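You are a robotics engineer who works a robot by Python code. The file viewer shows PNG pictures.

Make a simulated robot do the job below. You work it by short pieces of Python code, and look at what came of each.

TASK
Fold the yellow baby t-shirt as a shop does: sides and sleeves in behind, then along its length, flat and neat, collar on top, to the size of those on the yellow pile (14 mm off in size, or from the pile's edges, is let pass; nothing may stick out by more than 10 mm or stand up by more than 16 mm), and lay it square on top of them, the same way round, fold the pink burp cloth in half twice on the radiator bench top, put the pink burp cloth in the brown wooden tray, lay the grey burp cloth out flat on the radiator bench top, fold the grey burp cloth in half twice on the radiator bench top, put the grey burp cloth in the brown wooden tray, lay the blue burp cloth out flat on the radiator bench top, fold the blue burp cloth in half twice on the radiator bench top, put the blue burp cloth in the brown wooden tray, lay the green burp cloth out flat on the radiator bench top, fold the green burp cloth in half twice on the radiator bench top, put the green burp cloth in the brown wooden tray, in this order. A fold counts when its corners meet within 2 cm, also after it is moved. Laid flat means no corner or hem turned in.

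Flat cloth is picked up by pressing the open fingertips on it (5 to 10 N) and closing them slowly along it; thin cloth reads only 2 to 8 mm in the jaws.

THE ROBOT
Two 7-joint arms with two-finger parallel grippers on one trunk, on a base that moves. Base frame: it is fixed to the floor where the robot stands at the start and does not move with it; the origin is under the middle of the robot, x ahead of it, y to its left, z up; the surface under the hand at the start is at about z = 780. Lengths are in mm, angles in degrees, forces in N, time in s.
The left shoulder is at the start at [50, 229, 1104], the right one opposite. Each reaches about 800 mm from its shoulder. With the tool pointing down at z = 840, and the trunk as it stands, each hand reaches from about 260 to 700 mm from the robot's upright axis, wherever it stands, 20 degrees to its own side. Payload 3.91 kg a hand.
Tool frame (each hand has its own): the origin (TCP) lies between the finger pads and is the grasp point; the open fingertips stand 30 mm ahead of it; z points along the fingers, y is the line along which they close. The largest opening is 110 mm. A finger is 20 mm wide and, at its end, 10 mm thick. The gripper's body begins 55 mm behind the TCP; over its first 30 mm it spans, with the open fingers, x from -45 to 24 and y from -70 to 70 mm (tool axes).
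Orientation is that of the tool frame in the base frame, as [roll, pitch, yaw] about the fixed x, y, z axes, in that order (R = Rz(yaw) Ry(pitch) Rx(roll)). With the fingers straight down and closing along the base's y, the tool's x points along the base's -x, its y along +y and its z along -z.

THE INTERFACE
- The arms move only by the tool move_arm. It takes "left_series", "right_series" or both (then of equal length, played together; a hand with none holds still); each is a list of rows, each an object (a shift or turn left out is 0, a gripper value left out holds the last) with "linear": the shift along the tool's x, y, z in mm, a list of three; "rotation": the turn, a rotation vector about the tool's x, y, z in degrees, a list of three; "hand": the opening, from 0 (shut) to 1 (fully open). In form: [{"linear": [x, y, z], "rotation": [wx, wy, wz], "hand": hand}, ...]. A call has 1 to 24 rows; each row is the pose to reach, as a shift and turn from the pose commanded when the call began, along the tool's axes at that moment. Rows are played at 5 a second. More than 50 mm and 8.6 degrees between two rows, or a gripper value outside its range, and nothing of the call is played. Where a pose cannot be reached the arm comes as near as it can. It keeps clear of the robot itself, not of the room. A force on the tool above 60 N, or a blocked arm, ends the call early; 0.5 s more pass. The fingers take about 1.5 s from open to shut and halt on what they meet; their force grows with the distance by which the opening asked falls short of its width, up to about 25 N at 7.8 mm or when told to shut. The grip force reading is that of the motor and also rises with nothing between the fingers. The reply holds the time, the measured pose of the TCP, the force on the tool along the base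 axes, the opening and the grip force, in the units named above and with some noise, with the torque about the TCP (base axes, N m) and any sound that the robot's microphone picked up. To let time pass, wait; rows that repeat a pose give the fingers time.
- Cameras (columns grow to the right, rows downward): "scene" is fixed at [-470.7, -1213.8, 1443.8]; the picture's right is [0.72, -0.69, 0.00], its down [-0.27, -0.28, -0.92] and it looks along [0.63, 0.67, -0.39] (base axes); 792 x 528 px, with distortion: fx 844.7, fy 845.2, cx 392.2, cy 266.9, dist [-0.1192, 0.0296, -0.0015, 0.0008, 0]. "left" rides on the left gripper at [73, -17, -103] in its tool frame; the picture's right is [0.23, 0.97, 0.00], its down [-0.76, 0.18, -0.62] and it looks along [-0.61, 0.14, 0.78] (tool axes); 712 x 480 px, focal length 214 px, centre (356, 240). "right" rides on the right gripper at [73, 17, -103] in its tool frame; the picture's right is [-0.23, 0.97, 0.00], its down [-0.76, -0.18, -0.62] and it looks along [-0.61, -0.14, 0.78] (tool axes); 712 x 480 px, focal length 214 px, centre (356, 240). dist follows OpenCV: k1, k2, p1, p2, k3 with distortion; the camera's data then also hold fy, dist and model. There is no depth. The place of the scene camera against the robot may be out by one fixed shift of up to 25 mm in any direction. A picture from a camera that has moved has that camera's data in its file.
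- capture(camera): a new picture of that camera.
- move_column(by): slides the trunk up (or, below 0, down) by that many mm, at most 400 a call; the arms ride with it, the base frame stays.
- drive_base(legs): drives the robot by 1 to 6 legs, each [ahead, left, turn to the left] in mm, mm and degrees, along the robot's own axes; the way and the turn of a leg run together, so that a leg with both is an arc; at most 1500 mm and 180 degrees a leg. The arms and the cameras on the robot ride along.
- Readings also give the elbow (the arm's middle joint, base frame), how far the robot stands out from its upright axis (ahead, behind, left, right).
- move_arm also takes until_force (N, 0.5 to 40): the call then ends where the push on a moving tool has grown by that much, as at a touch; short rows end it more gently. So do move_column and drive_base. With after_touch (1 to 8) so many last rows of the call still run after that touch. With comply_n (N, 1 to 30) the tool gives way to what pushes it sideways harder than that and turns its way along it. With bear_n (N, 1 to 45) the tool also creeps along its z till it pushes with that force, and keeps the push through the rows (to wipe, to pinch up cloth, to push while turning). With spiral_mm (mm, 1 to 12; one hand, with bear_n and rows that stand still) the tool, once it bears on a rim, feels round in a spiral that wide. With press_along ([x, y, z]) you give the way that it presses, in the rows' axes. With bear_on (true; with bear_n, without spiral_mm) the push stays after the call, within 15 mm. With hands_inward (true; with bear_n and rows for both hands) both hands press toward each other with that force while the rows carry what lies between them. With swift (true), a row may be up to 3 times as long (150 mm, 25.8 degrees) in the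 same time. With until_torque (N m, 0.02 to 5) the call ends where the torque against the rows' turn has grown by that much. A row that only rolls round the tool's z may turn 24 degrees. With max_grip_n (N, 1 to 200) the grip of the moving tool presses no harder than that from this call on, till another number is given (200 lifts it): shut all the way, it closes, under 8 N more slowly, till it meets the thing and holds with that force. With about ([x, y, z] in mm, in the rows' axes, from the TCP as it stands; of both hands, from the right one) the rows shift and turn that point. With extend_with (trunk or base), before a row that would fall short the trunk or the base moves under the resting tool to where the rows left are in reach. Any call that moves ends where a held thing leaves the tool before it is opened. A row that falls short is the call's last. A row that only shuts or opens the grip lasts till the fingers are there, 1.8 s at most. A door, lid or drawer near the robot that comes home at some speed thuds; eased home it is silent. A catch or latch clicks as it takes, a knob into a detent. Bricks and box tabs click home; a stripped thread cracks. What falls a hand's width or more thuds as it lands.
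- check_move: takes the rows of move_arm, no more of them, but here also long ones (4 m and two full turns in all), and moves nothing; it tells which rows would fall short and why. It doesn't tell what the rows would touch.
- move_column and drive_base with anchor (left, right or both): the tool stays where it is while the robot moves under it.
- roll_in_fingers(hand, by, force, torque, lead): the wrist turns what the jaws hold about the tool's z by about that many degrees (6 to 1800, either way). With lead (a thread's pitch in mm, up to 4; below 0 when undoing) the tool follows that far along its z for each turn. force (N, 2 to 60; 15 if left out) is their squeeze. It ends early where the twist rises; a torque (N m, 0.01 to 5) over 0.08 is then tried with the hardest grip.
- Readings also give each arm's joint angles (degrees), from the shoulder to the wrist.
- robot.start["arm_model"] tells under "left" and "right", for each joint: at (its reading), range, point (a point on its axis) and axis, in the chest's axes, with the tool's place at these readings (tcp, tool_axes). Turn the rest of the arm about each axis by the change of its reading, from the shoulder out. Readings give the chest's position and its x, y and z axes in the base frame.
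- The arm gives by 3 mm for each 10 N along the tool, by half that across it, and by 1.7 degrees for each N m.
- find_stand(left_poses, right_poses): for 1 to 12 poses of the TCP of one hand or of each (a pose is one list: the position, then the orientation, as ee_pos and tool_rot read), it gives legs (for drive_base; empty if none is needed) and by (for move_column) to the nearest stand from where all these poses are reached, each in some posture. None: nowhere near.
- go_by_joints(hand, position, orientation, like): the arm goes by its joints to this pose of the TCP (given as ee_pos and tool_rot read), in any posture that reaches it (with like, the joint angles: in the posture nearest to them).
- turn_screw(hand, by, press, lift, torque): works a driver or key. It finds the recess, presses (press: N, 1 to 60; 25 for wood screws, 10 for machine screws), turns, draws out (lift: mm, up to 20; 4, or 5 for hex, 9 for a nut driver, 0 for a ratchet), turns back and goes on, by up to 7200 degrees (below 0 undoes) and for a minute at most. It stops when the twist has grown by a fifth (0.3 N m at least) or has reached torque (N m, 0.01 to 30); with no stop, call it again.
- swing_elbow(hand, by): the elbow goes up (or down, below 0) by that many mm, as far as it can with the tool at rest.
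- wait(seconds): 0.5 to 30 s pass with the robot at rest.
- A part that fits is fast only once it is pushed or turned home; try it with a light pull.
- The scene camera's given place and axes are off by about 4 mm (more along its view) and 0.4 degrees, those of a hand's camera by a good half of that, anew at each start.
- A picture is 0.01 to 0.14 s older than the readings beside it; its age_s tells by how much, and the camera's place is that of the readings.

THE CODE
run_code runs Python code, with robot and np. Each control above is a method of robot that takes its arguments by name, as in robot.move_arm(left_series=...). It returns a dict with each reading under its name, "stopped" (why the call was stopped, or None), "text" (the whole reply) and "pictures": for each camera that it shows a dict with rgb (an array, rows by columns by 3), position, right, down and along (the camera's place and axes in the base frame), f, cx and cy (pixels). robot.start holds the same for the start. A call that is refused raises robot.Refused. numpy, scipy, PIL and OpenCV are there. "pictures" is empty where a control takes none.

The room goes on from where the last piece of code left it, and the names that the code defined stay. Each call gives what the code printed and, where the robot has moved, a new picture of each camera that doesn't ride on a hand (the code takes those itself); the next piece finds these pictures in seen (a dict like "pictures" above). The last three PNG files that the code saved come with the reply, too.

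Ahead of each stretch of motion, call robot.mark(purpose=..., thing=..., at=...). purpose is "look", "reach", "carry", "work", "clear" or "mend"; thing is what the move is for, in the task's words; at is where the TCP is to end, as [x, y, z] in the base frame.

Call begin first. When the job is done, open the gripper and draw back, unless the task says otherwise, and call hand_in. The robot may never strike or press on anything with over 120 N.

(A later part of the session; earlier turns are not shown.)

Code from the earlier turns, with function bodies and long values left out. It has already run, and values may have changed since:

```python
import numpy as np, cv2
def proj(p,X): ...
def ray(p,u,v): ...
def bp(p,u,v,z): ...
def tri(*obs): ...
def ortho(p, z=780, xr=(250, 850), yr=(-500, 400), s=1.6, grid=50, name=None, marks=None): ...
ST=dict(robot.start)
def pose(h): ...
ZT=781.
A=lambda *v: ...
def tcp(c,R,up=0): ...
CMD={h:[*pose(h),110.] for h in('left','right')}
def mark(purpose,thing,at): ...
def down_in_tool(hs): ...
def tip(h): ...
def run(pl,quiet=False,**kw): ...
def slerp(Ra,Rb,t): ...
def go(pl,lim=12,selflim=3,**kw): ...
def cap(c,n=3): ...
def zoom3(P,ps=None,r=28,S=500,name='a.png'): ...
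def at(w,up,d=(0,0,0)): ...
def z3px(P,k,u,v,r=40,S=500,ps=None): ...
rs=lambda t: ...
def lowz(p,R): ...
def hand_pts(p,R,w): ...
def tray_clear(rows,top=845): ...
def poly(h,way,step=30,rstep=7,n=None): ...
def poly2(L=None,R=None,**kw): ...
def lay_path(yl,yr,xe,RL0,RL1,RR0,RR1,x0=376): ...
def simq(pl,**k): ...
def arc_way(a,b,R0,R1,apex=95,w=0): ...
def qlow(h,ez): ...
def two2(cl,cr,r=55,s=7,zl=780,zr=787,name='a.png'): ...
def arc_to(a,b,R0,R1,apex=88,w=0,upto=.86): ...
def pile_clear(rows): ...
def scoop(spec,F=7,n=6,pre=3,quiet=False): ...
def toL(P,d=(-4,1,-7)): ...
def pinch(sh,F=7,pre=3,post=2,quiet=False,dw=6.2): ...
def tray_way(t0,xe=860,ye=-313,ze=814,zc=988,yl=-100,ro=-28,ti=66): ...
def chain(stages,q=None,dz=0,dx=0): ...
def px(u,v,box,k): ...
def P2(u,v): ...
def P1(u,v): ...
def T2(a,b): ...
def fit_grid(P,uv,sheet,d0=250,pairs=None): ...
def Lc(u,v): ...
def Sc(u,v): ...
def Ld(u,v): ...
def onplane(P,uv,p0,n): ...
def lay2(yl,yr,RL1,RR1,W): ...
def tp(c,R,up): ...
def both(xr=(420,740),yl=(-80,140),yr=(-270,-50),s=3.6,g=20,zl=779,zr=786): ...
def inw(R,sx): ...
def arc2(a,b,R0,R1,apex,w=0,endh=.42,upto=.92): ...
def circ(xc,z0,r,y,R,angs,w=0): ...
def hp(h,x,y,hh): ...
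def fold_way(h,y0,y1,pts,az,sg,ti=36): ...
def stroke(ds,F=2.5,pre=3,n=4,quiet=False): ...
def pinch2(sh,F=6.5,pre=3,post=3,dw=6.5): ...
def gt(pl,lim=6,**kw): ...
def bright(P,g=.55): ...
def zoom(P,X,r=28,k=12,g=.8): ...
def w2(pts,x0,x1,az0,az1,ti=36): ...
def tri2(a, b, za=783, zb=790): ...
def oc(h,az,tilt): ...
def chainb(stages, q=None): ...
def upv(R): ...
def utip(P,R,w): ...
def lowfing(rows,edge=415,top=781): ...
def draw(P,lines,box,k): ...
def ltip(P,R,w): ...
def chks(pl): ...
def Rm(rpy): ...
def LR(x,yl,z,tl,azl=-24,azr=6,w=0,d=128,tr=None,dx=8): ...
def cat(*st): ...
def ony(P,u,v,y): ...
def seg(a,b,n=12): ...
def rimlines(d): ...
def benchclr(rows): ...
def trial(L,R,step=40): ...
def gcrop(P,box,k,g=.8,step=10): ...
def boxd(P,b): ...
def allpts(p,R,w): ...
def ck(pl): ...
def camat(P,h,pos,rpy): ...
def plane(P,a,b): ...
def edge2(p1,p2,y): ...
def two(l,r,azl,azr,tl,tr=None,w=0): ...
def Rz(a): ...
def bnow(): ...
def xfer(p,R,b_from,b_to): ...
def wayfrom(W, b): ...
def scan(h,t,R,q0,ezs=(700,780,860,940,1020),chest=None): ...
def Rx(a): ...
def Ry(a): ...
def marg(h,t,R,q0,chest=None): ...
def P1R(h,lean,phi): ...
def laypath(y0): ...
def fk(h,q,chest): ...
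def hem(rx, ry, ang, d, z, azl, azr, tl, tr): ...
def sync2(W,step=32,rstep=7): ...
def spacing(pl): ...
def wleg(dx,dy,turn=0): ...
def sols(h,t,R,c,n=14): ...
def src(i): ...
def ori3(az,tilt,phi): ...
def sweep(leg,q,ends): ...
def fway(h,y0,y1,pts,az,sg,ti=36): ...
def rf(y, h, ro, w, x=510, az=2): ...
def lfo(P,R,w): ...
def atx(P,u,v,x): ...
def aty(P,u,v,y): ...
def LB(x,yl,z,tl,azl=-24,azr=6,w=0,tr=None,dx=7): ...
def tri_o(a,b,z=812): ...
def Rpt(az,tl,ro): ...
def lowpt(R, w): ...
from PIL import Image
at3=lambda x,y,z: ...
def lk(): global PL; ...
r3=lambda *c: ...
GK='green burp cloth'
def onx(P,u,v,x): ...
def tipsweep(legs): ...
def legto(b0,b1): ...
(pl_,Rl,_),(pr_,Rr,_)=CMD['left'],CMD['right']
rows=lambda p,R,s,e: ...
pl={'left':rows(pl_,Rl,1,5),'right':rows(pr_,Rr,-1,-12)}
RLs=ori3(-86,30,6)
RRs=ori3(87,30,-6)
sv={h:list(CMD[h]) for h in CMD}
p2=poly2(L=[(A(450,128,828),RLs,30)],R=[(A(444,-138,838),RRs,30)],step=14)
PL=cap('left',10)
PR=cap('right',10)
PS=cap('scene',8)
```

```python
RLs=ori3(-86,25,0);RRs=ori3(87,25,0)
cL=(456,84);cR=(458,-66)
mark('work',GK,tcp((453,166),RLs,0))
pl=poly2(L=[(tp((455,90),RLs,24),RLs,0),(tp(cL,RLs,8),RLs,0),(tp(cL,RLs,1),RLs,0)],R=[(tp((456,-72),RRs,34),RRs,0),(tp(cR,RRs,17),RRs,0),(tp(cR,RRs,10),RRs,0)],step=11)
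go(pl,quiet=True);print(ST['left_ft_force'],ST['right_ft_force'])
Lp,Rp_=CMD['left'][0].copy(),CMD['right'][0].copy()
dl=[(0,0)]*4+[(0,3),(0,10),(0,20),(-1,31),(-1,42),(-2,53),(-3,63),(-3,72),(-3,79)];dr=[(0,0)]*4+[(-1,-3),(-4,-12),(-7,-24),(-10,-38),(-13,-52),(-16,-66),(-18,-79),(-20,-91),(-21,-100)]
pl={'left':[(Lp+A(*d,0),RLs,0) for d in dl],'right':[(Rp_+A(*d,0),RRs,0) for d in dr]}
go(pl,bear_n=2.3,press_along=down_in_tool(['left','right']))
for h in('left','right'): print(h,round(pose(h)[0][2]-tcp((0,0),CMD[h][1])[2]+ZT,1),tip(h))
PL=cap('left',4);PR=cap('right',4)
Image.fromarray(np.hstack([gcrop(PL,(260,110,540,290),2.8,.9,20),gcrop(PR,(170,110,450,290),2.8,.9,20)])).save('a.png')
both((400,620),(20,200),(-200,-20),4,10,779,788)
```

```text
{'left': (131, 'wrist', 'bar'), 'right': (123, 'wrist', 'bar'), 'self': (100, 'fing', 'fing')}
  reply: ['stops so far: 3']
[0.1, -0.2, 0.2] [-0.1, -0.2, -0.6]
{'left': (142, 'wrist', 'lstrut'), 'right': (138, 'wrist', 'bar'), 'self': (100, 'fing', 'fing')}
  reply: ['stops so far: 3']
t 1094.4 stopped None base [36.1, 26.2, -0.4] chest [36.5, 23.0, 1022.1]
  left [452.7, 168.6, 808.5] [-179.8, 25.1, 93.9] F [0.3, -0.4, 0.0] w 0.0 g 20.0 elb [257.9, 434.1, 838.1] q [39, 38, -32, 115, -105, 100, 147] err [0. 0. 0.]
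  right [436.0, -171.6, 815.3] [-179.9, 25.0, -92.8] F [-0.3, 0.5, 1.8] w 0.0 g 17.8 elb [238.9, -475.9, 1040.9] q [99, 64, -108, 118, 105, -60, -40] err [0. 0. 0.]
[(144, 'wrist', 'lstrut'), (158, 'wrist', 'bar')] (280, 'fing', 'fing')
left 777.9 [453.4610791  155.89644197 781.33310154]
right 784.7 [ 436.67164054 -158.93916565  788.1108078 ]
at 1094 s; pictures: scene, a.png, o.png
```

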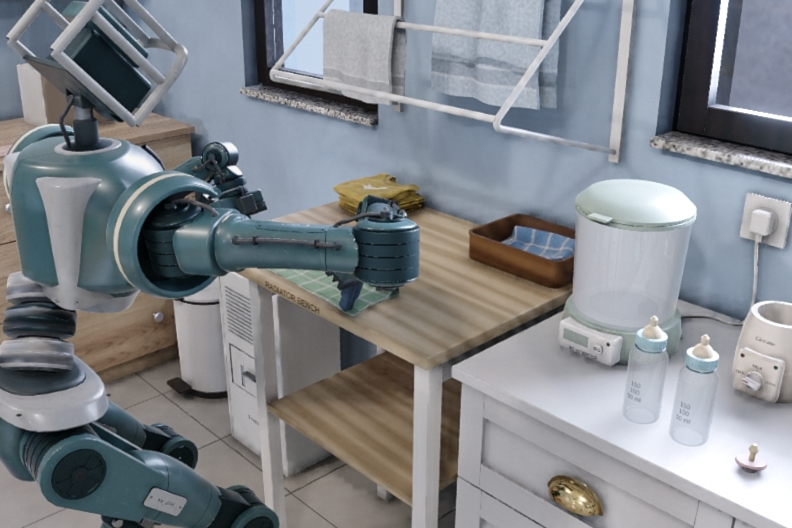

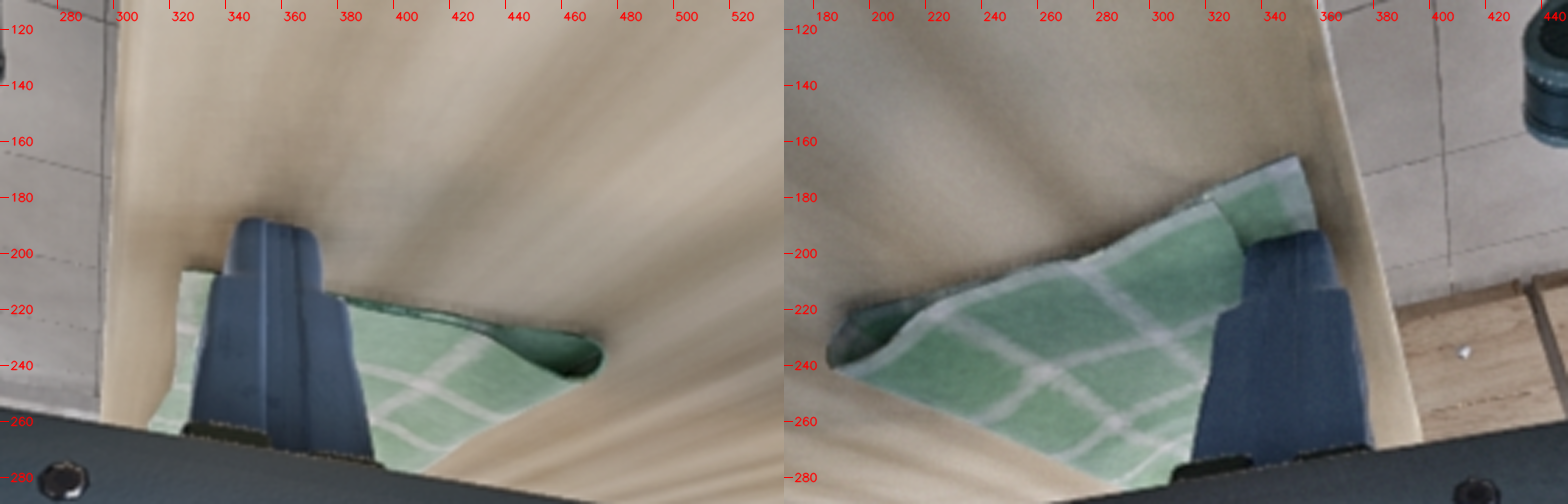

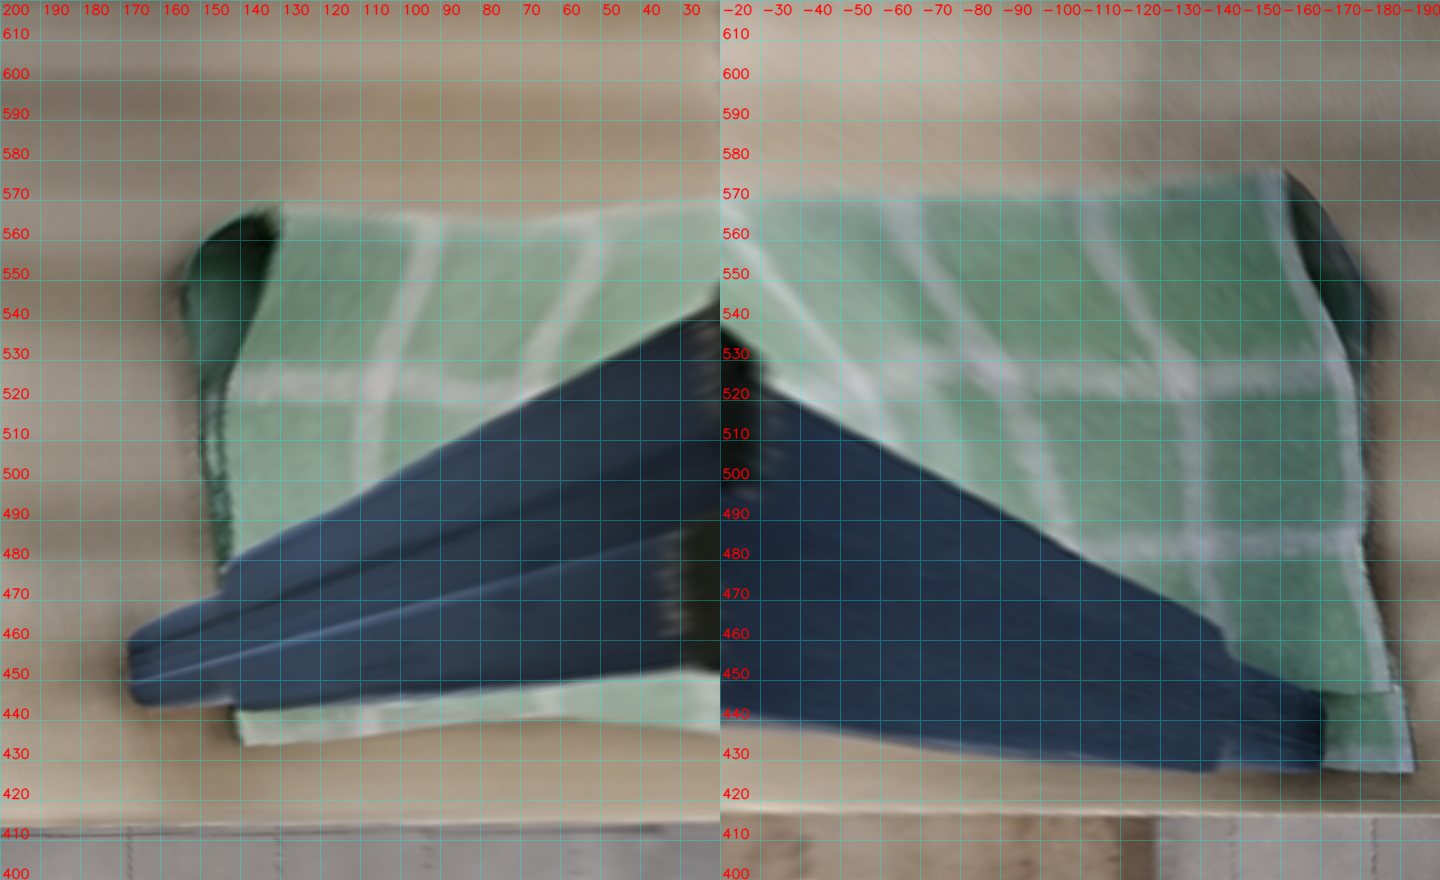

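```python
PR=cap('right',10);PS=cap('scene',10);PL=cap('left',6)
Image.fromarray(gcrop(PR,(170,150,370,270),8,.9)).save('a.png')
Image.fromarray(gcrop(PS,(330,265,420,325),16,.9)).save('b.png')
print(PR['position']);PRw=PR;PLw=PL
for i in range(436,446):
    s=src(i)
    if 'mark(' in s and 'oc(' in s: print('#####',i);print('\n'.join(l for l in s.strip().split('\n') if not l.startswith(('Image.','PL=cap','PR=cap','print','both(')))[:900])
```

```text
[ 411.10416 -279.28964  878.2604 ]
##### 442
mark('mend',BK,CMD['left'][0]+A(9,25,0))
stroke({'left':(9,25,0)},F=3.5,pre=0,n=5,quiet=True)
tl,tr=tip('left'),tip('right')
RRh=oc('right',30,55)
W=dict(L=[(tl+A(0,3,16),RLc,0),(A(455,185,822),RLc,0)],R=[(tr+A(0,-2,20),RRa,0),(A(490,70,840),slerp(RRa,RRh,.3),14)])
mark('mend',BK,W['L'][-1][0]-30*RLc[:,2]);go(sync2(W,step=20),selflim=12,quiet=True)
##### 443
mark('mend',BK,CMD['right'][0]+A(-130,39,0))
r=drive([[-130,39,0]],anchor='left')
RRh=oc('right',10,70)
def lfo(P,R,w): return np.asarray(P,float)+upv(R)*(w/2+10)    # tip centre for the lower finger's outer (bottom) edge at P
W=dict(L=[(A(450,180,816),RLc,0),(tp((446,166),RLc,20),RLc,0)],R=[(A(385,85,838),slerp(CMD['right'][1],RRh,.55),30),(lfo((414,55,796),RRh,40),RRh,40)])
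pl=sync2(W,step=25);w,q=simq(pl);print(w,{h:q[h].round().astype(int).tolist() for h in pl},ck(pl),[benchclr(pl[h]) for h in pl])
at 1094 s; pictures: a.png, b.png
```

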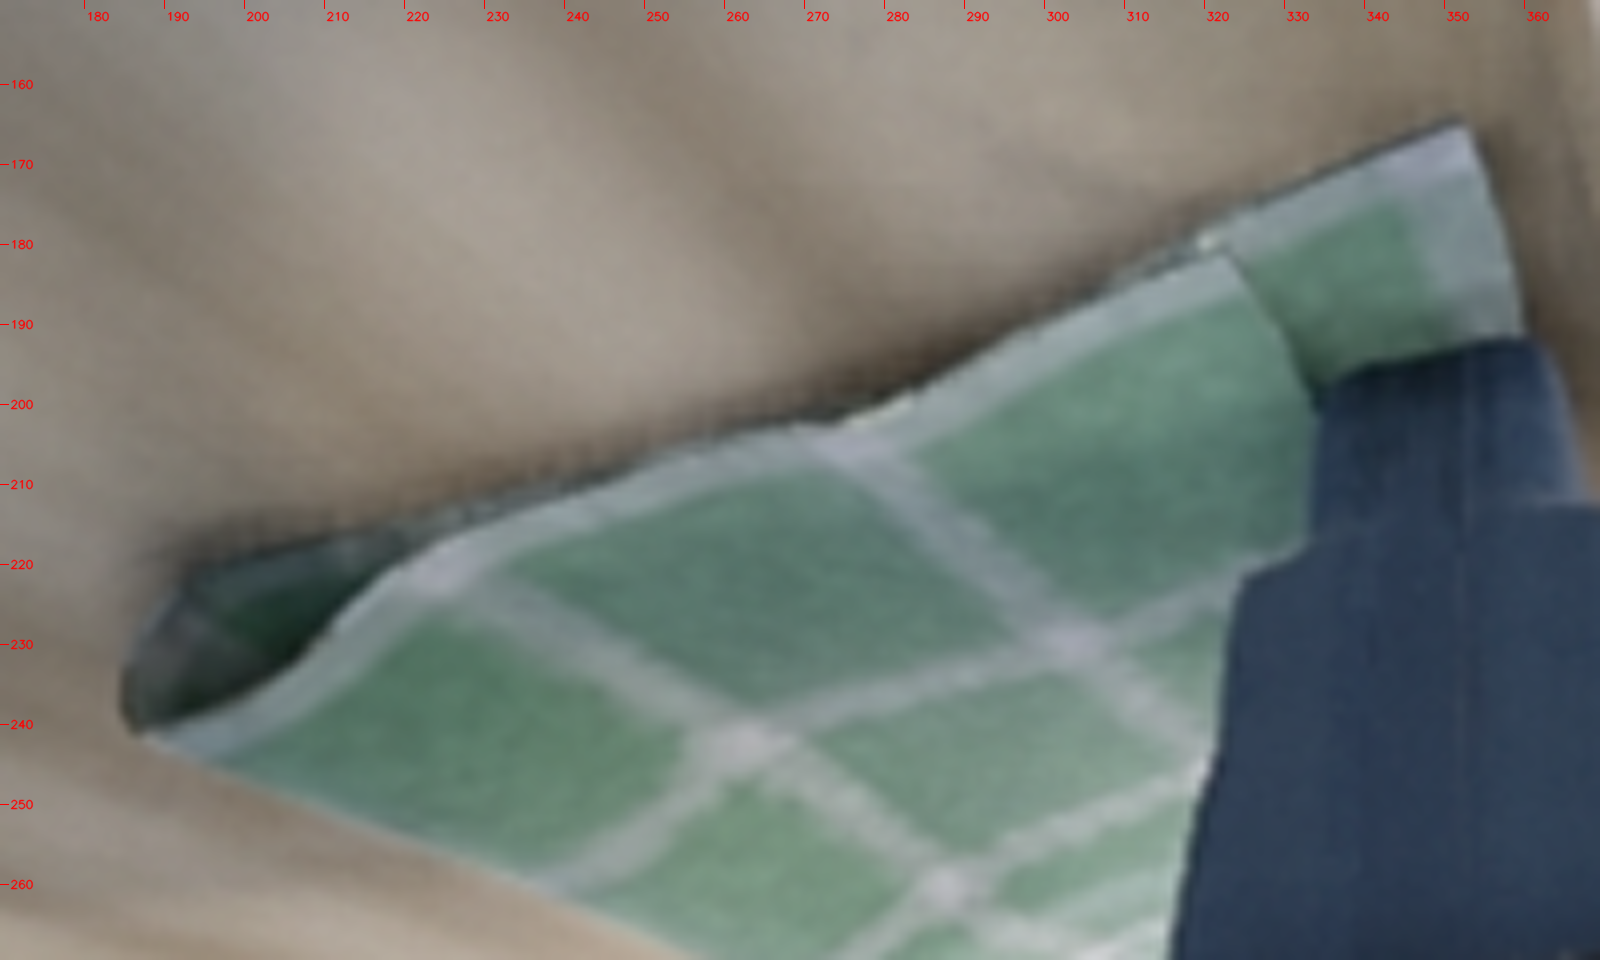

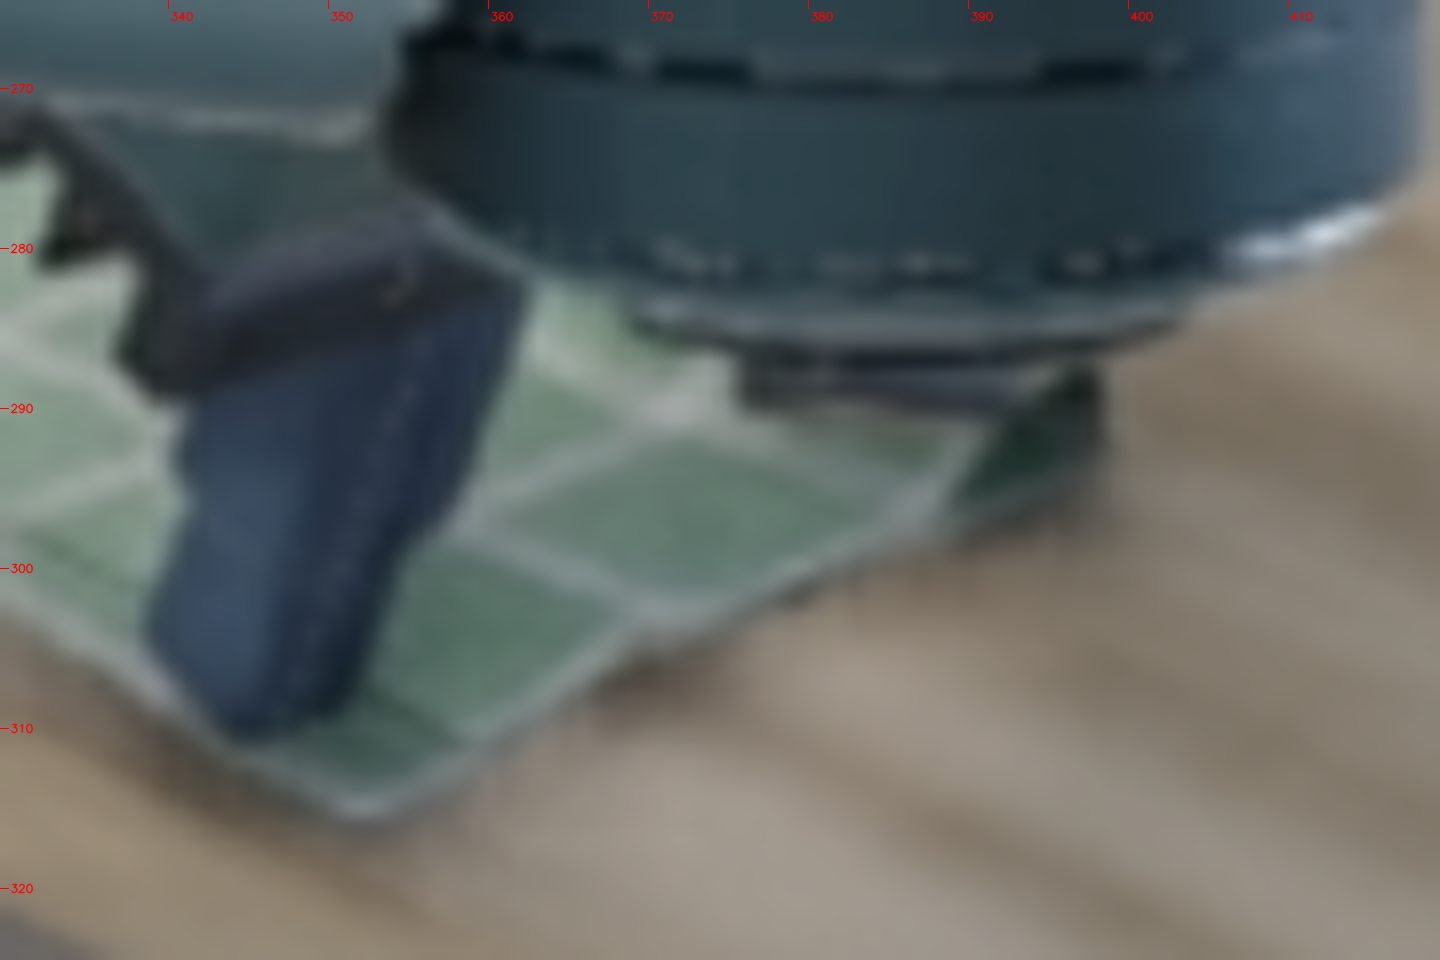

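```python
def ony(P,u,v,y):
    o,d=ray(P,u,v);return (o+d*(y-o[1])/d[1]).round(1)
print('bottom',[bp(PR,*uv,786.5).round(1).tolist() for uv in[(193,221),(215,215.5),(245,209),(352,165)]])
for y in(-180,-184,-188): print(y,[ony(PR,*uv,y)[[0,2]].tolist() for uv in[(225,216),(215,223),(205,233),(195,239),(187,241),(185,234),(189,226)]])
print('top corner',bp(PR,322.5,181,788.5).round(1))
for az,tl in((70,50),(80,50),(90,50)):
    RH=oc('right',az,tl);t=lfo((548,-200,788.5),RH,30)
    way=[(tip('right')+A(3,-4,20),RRs,0),(A(500,-215,835),slerp(RRs,RH,.6),20),(lfo((545,-212,803),RH,30),RH,30),(t,RH,30),(lfo((550,-178,788.5),RH,30),RH,30),(lfo((470,-180,788.5),RH,30),RH,30)]
    pl={'right':poly('right',way,step=20)};w,q=simq(pl);print(az,w['right'],w['righterr'],q['right'].round(),ck(pl)[:200],round(lowz(*pl['right'][-1][:2]),1),round(allpts(*pl['right'][-1])[:,2].min(),1))
```

```text
bottom [[549.3, -180.8, 786.5], [530.7, -180.7, 786.5], [507.4, -179.5, 786.5], [427.5, -192.3, 786.5]]
-180 [[522.6, 788.6], [529.9, 792.5], [536.5, 798.8], [543.9, 801.8], [550.5, 801.9], [554.3, 795.5], [552.8, 789.3]]
-184 [[518.1, 792.2], [525.1, 795.9], [531.4, 802.0], [538.5, 804.9], [544.9, 805.0], [548.5, 798.9], [547.1, 792.9]]
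-188 [[513.6, 795.8], [520.3, 799.4], [526.4, 805.2], [533.2, 808.0], [539.3, 808.0], [542.8, 802.2], [541.4, 796.5]]
top corner [ 447.  -188.3  788.5]
70 (124, 'wrist', 'rstrut', 9) 0 [  84.   75.  -97.  115.  119.  -39. -140.] every row is in reach 808.7 788.5
80 (113, 'wrist', 'rstrut', 10) 0 [  82.   72.  -94.  109.  128.  -48. -153.] every row is in reach 808.7 788.5
90 (96, 'wrist', 'steril', 14) 0 [  80.   68.  -91.  103.  132.  -57. -163.] every row is in reach 808.7 788.5
at 1094 s; pictures: scene
```

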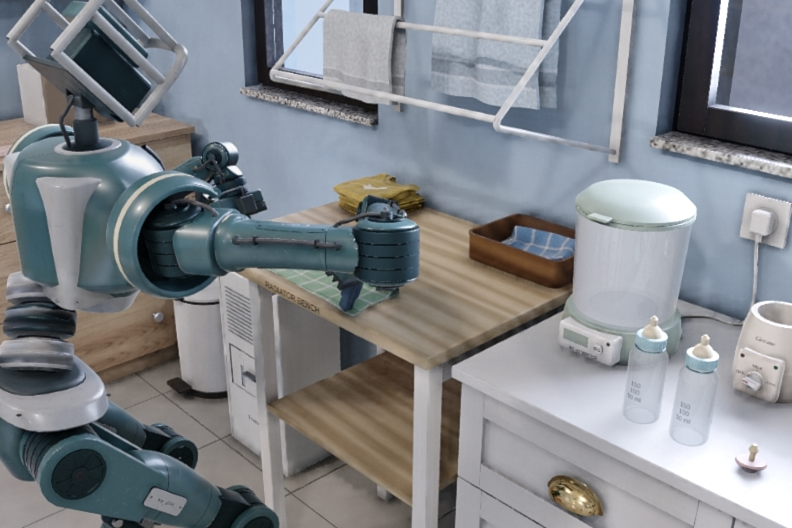

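```python
RH=oc('right',70,50);RLv=ori3(-86,25,0);tl,tr=tip('left'),tip('right')
W=dict(L=[(tl+A(0,3,18),RLs,0),(A(478,225,835),RLv,0),(A(488,275,846),RLv,0),(A(490,295,850),RLv,0)],
       R=[(tr+A(2,-3,20),RRs,0),(A(495,-205,835),slerp(RRs,RH,.55),18),(lfo((538,-212,803),RH,30),RH,30),(lfo((543,-203,791),RH,30),RH,30)])
pl=sync2(W,step=24)
mark('mend',GK,pl['right'][-1][0]);go(pl)
PL=cap('left',4);PR=cap('right',8)
Image.fromarray(gcrop(PR,(250,110,470,290),6,.9)).save('a.png')
both((400,620),(20,200),(-220,-40),4,10,779,788);print(PR['position'])
```

```text
{'left': (105, 'wrist', 'lstrut'), 'right': (127, 'wrist', 'rstrut'), 'self': (287, 'fing', 'fing')}
  reply: ['stops so far: 3']
t 1097.6 stopped None base [36.1, 26.2, -0.4] chest [36.9, 22.4, 1023.1]
  left [487.8, 306.7, 878.3] [179.7, 24.8, 94.2] F [0.0, -0.3, 0.1] w 0.0 g 19.1 elb [237.0, 502.9, 919.1] q [50, 56, -30, 102, -87, 102, 131] err [-1.3 -0.9  1.1]
  right [540.9, -209.6, 829.0] [-130.0, 0.0, -20.1] F [-0.6, -0.5, -0.5] w 28.0 g 0.1 elb [227.9, -481.8, 1004.9] q [83, 66, -94, 97, 128, -46, -150] err [ 0.3 -0.1 -0.4]
[(127, 'wrist', 'lstrut'), (133, 'cam', 'steril')] (348, 'upper', 'upper')
[ 577.60216 -320.2224   880.10672]
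at 1098 s; pictures: scene, a.png, o.png
```

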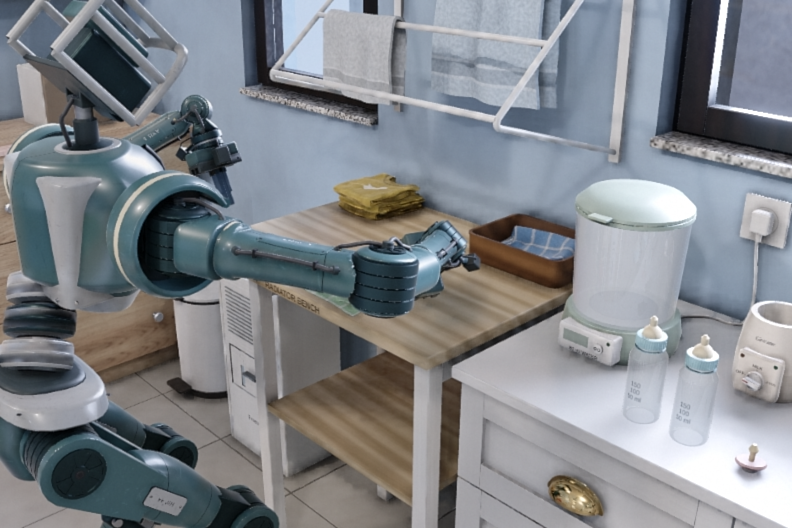

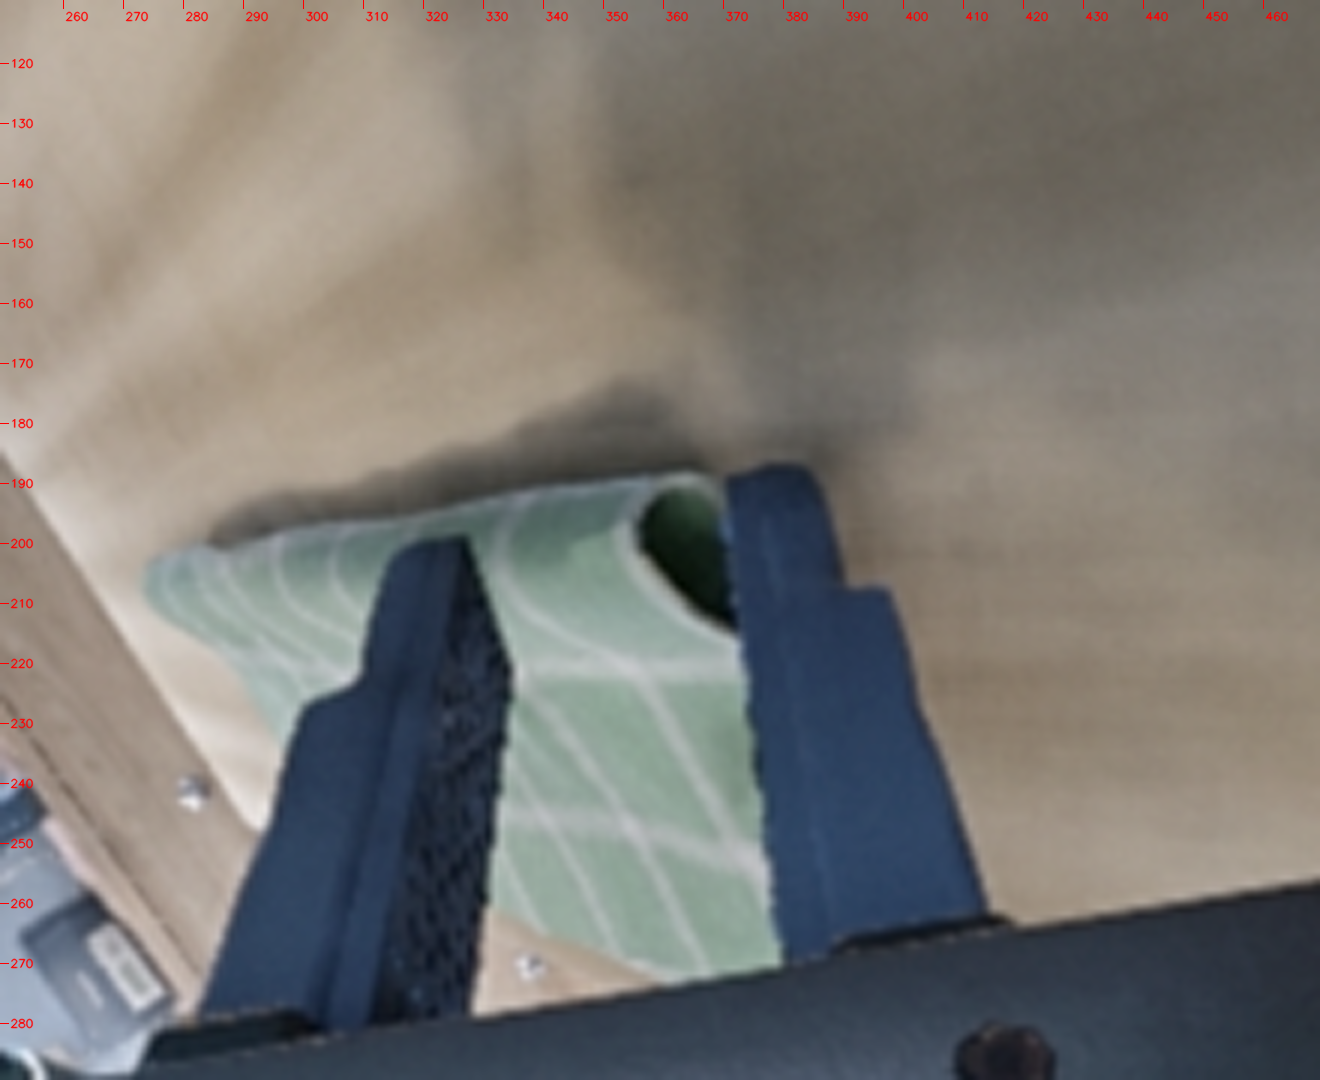

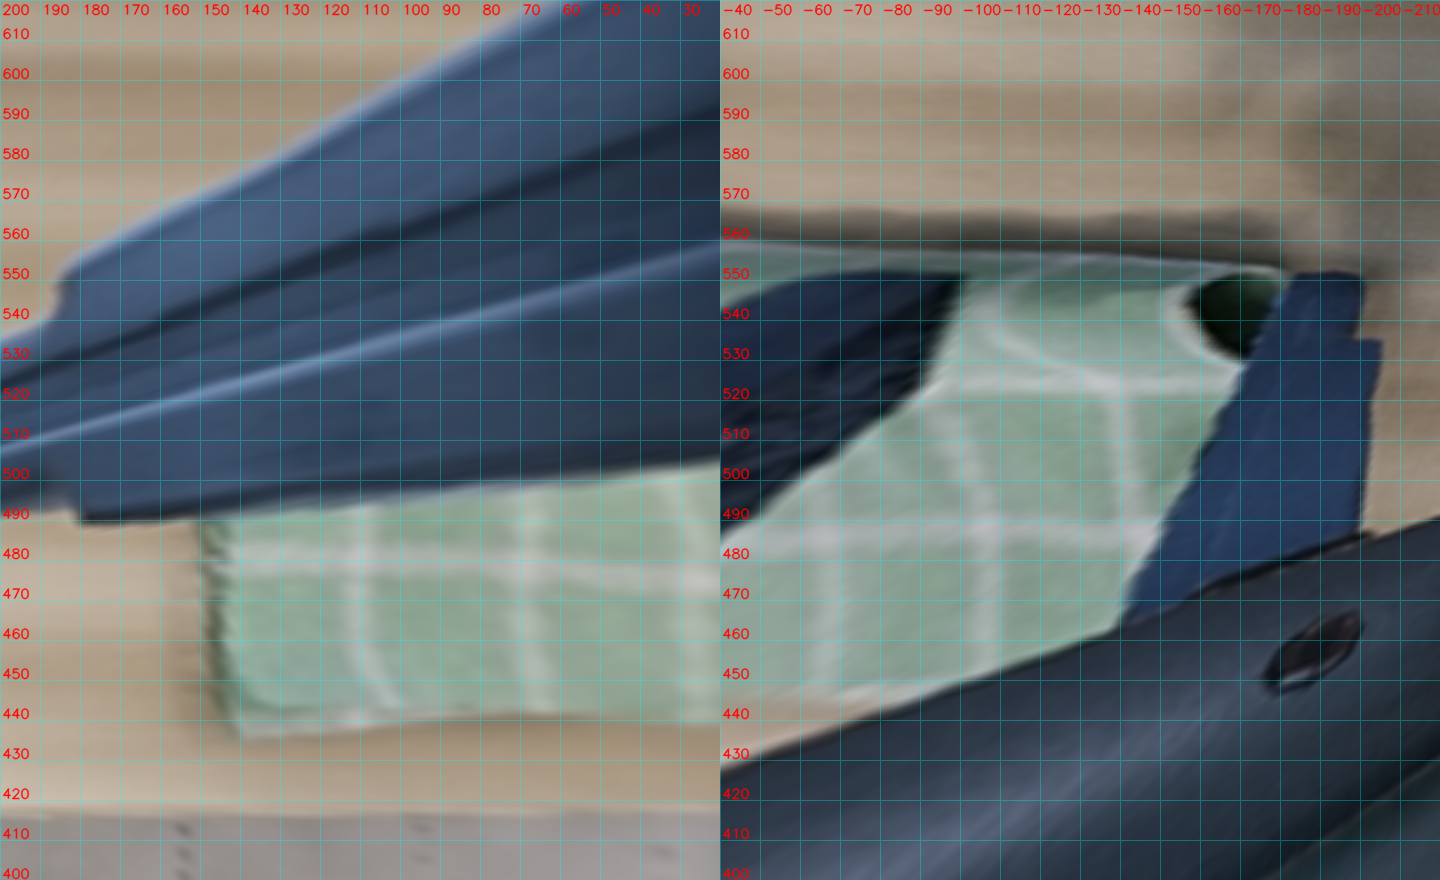

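```python
for y in(-178,-182): print(y,[ony(PR,*uv,y)[[0,2]].tolist() for uv in[(372,214),(364,210),(358,204),(355.5,197),(358,192),(363,190.3),(368,192)]])
p,R,w=CMD['right']
mark('mend',GK,p+A(0,0,-5))
run({'right':[(p+A(0,0,-k),R,w) for k in np.arange(1.5,11,1.5)]},until_force=1.0)
def lfedge(h='right'):
    p,R=pose(h);return p+30*R[:,2]-upv(R)*(ST[h+'_width']/2+10)
print('lower finger edge',lfedge())
PR=cap('right',6);Image.fromarray(gcrop(PR,(290,150,430,260),9,.9)).save('a.png')
for y in(-178,-182): print(y,[proj(PR,A(x,y,z)).round(0).tolist() for x,z in((530,792.5),(544,802),(554,795.5),(549,787))])
```

```text
-178 [[532.7, 792.0], [539.1, 797.1], [545.7, 799.7], [551.3, 799.0], [553.6, 795.2], [552.7, 790.5], [549.5, 786.9]]
-182 [[534.0, 794.5], [540.2, 799.4], [546.6, 801.9], [552.0, 801.3], [554.2, 797.6], [553.4, 793.0], [550.3, 789.6]]
  reply: ['stops so far: 3', "stopped in row 7 (right hand): the force on the tool changed by as much as was asked; the commanded pose now lies on the row's line, as far along as the tool got"]
t 1099.5 stopped stopped in row 7 (right hand): the force on the tool changed by as much as was asked; the commanded pose now lies on the row's line, as far along as the tool got base [36.1, 26.2, -0.4] chest [36.8, 22.7, 1023.1]
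  left [487.7, 307.0, 878.1] [179.7, 24.7, 94.2] F [0.0, -0.4, 0.2] w 0.0 g 19.6 elb [237.0, 502.9, 919.1] q [50, 56, -30, 102, -87, 102, 131] err [-1.4 -0.6  0.9]
  right [540.7, -208.8, 822.1] [-129.9, -0.1, -20.2] F [-0.2, 0.3, 1.8] w 30.2 g 0.1 elb [229.0, -482.1, 1002.0] q [82, 66, -94, 97, 128, -45, -150] err [0. 0. 0.]
[(128, 'wrist', 'lstrut'), (134, 'cam', 'steril')] (348, 'upper', 'upper')
lower finger edge [ 543.15064924 -202.33392738  783.60072438]
-178 [[367.0, 222.0], [350.0, 212.0], [351.0, 196.0], [362.0, 197.0]]
-182 [[370.0, 222.0], [353.0, 212.0], [354.0, 195.0], [365.0, 196.0]]
at 1100 s; pictures: scene, a.png
```

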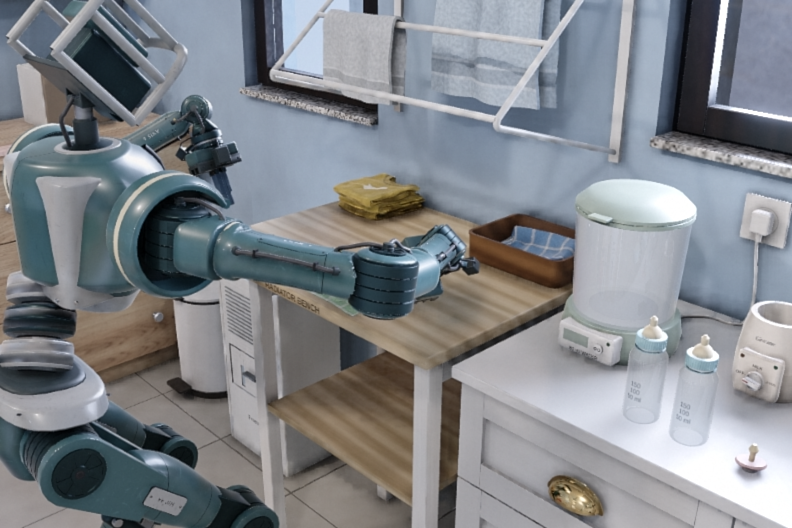

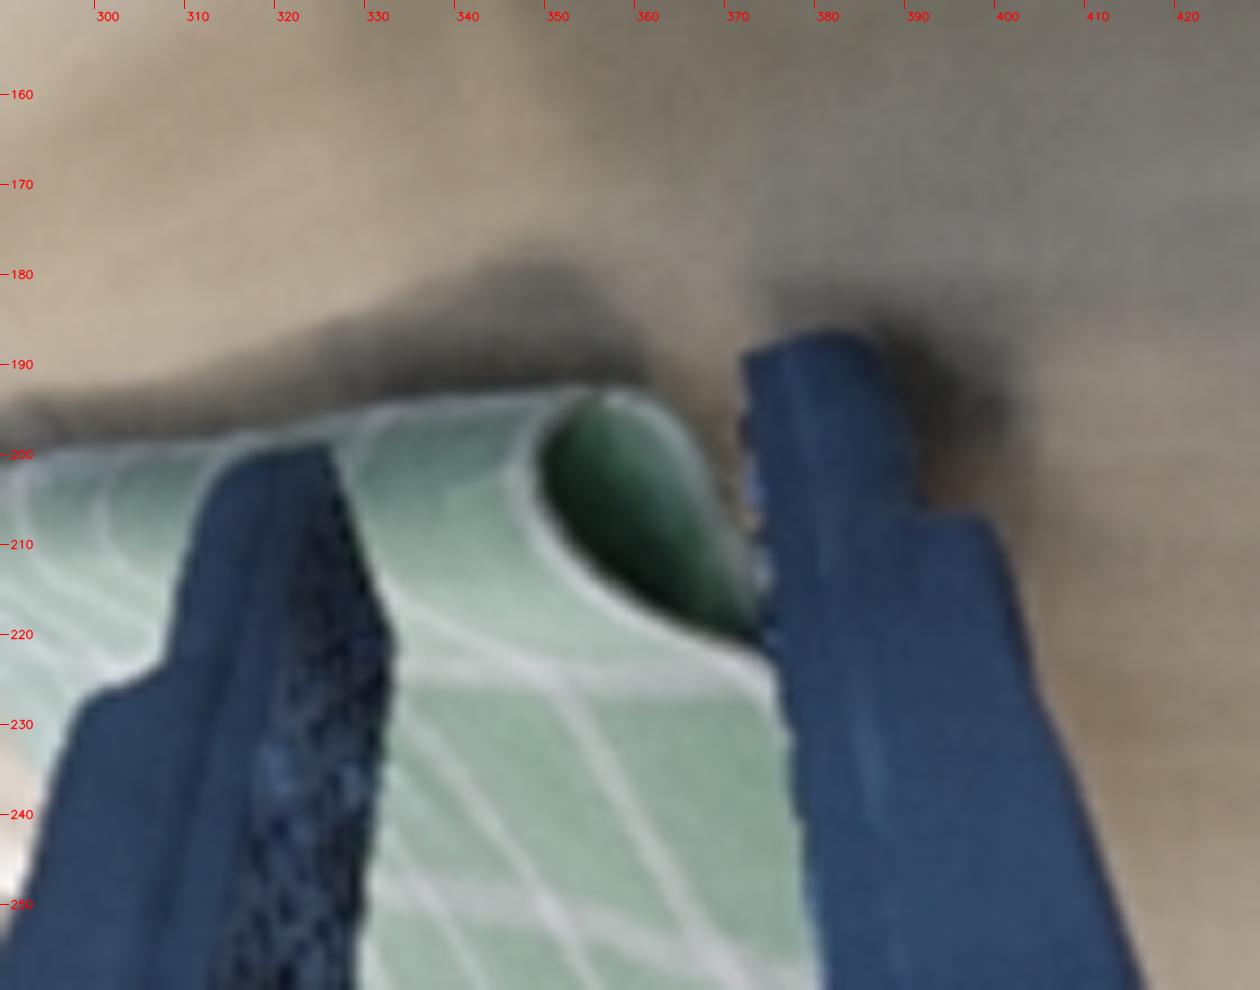

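```python
zf=786.4
way=[(lfo((x,y,z),RH,30),RH,30) for x,y,z in[(545,-198,zf),(547.2,-189.4,zf),(543.2,-183.4,zf),(538.5,-178,zf),(529,-174,zf),(520,-173,zf)]]
pl={'right':poly('right',way,step=6)}
mark('mend',GK,pl['right'][-1][0]);go(pl)
PR=cap('right',6);PL=cap('left',3);PS=cap('scene',4)
Image.fromarray(gcrop(PR,(250,130,450,290),7,.9)).save('a.png');print(lfedge())
Image.fromarray(gcrop(PS,(280,235,440,335),9,.9)).save('b.png')
```

```text
{'right': (138, 'cam', 'steril'), 'self': (348, 'upper', 'upper')}
  reply: ['stops so far: 3']
t 1101.6 stopped None base [36.1, 26.2, -0.4] chest [36.8, 22.6, 1023.1]
  left [487.7, 306.9, 878.2] [179.7, 24.7, 94.2] F [0.1, -0.3, 0.0] w 0.0 g 19.3 elb [237.0, 502.9, 919.1] q [50, 56, -30, 102, -87, 102, 131] err [-1.4 -0.7  1. ]
  right [518.2, -180.4, 824.2] [-130.0, 0.0, -20.3] F [-0.4, -0.7, -0.6] w 30.8 g 0.0 elb [224.1, -484.0, 1004.2] q [83, 67, -95, 105, 122, -40, -142] err [ 0.6 -0.9 -0.6]
[(127, 'wrist', 'lstrut'), (164, 'wrist', 'rstrut')] (348, 'upper', 'upper')
[ 520.50869301 -174.15879182  785.45884285]
at 1102 s; pictures: scene, a.png, b.png
```

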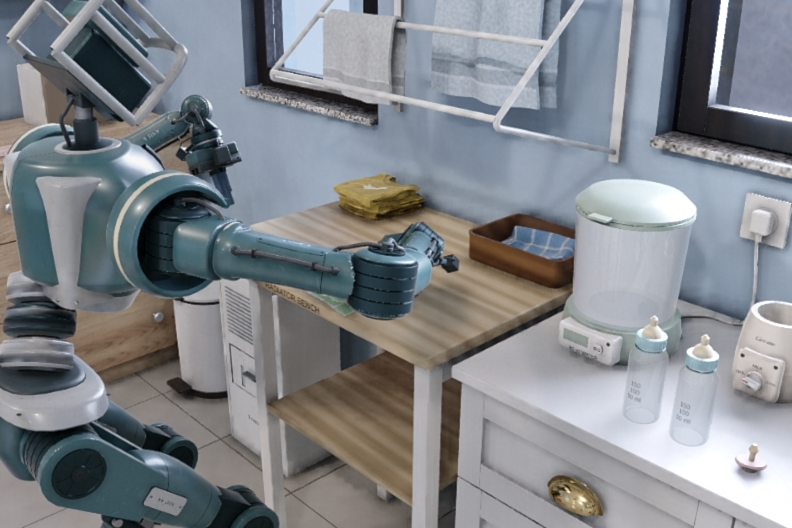

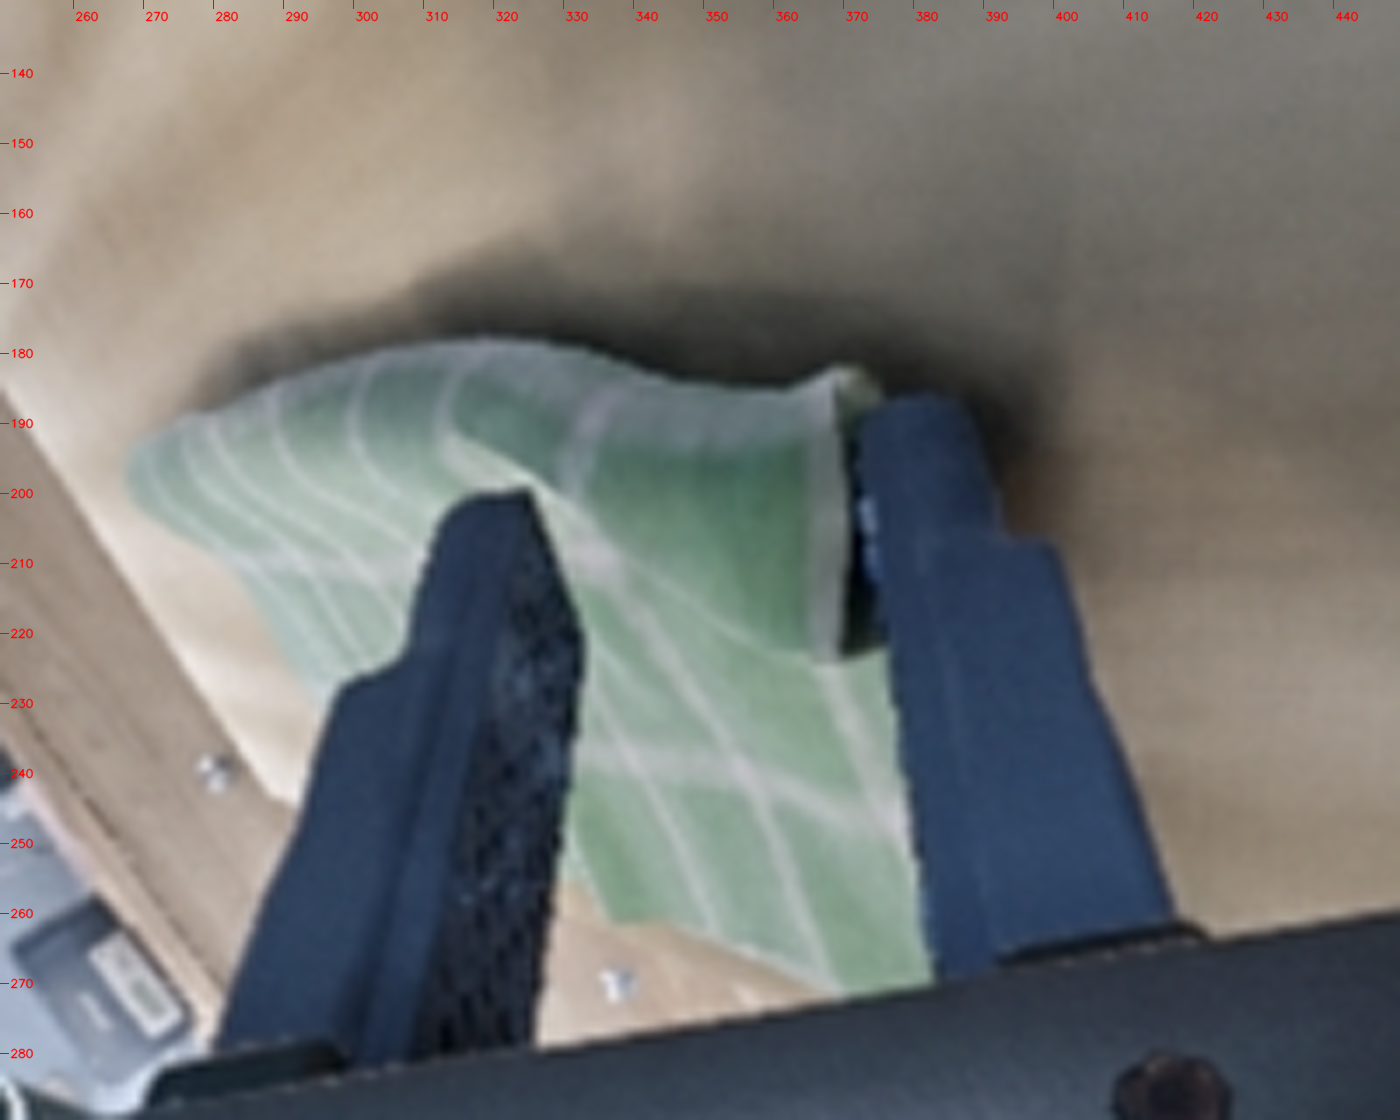

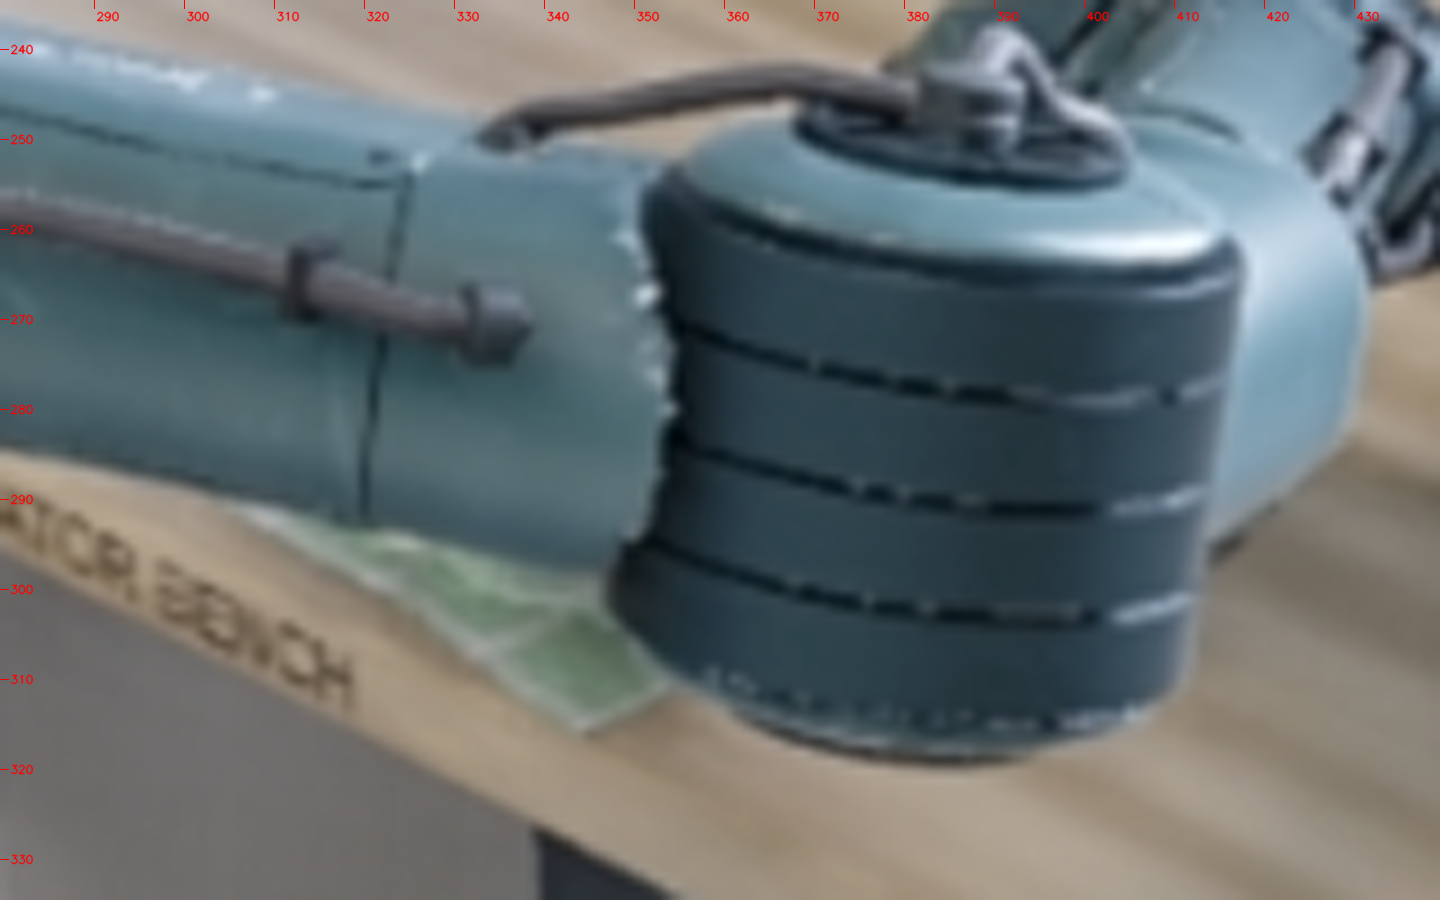

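```python
PS=cap('scene',16);PL=cap('left',10)
Image.fromarray(gcrop(PS,(300,285,365,322),22,1.1)).save('b.png')
Image.fromarray(np.hstack([zoom(PL,(450,-170,780),36,10,.9),cv2.resize(bright(PL,.8)['rgb'][60:420,150:560],(820,720))])).save('a.png')
print(bp(PS,344.3,315.7,777).round(),bp(PS,351.5,315.7,777).round())
ortho(bright(PR,.9),790,(400,600),(-220,-20),5,10,'o.png');
```

```text
[ 420. -173.  777.] [ 429. -182.  777.]
at 1102 s; pictures: b.png, a.png, o.png
```

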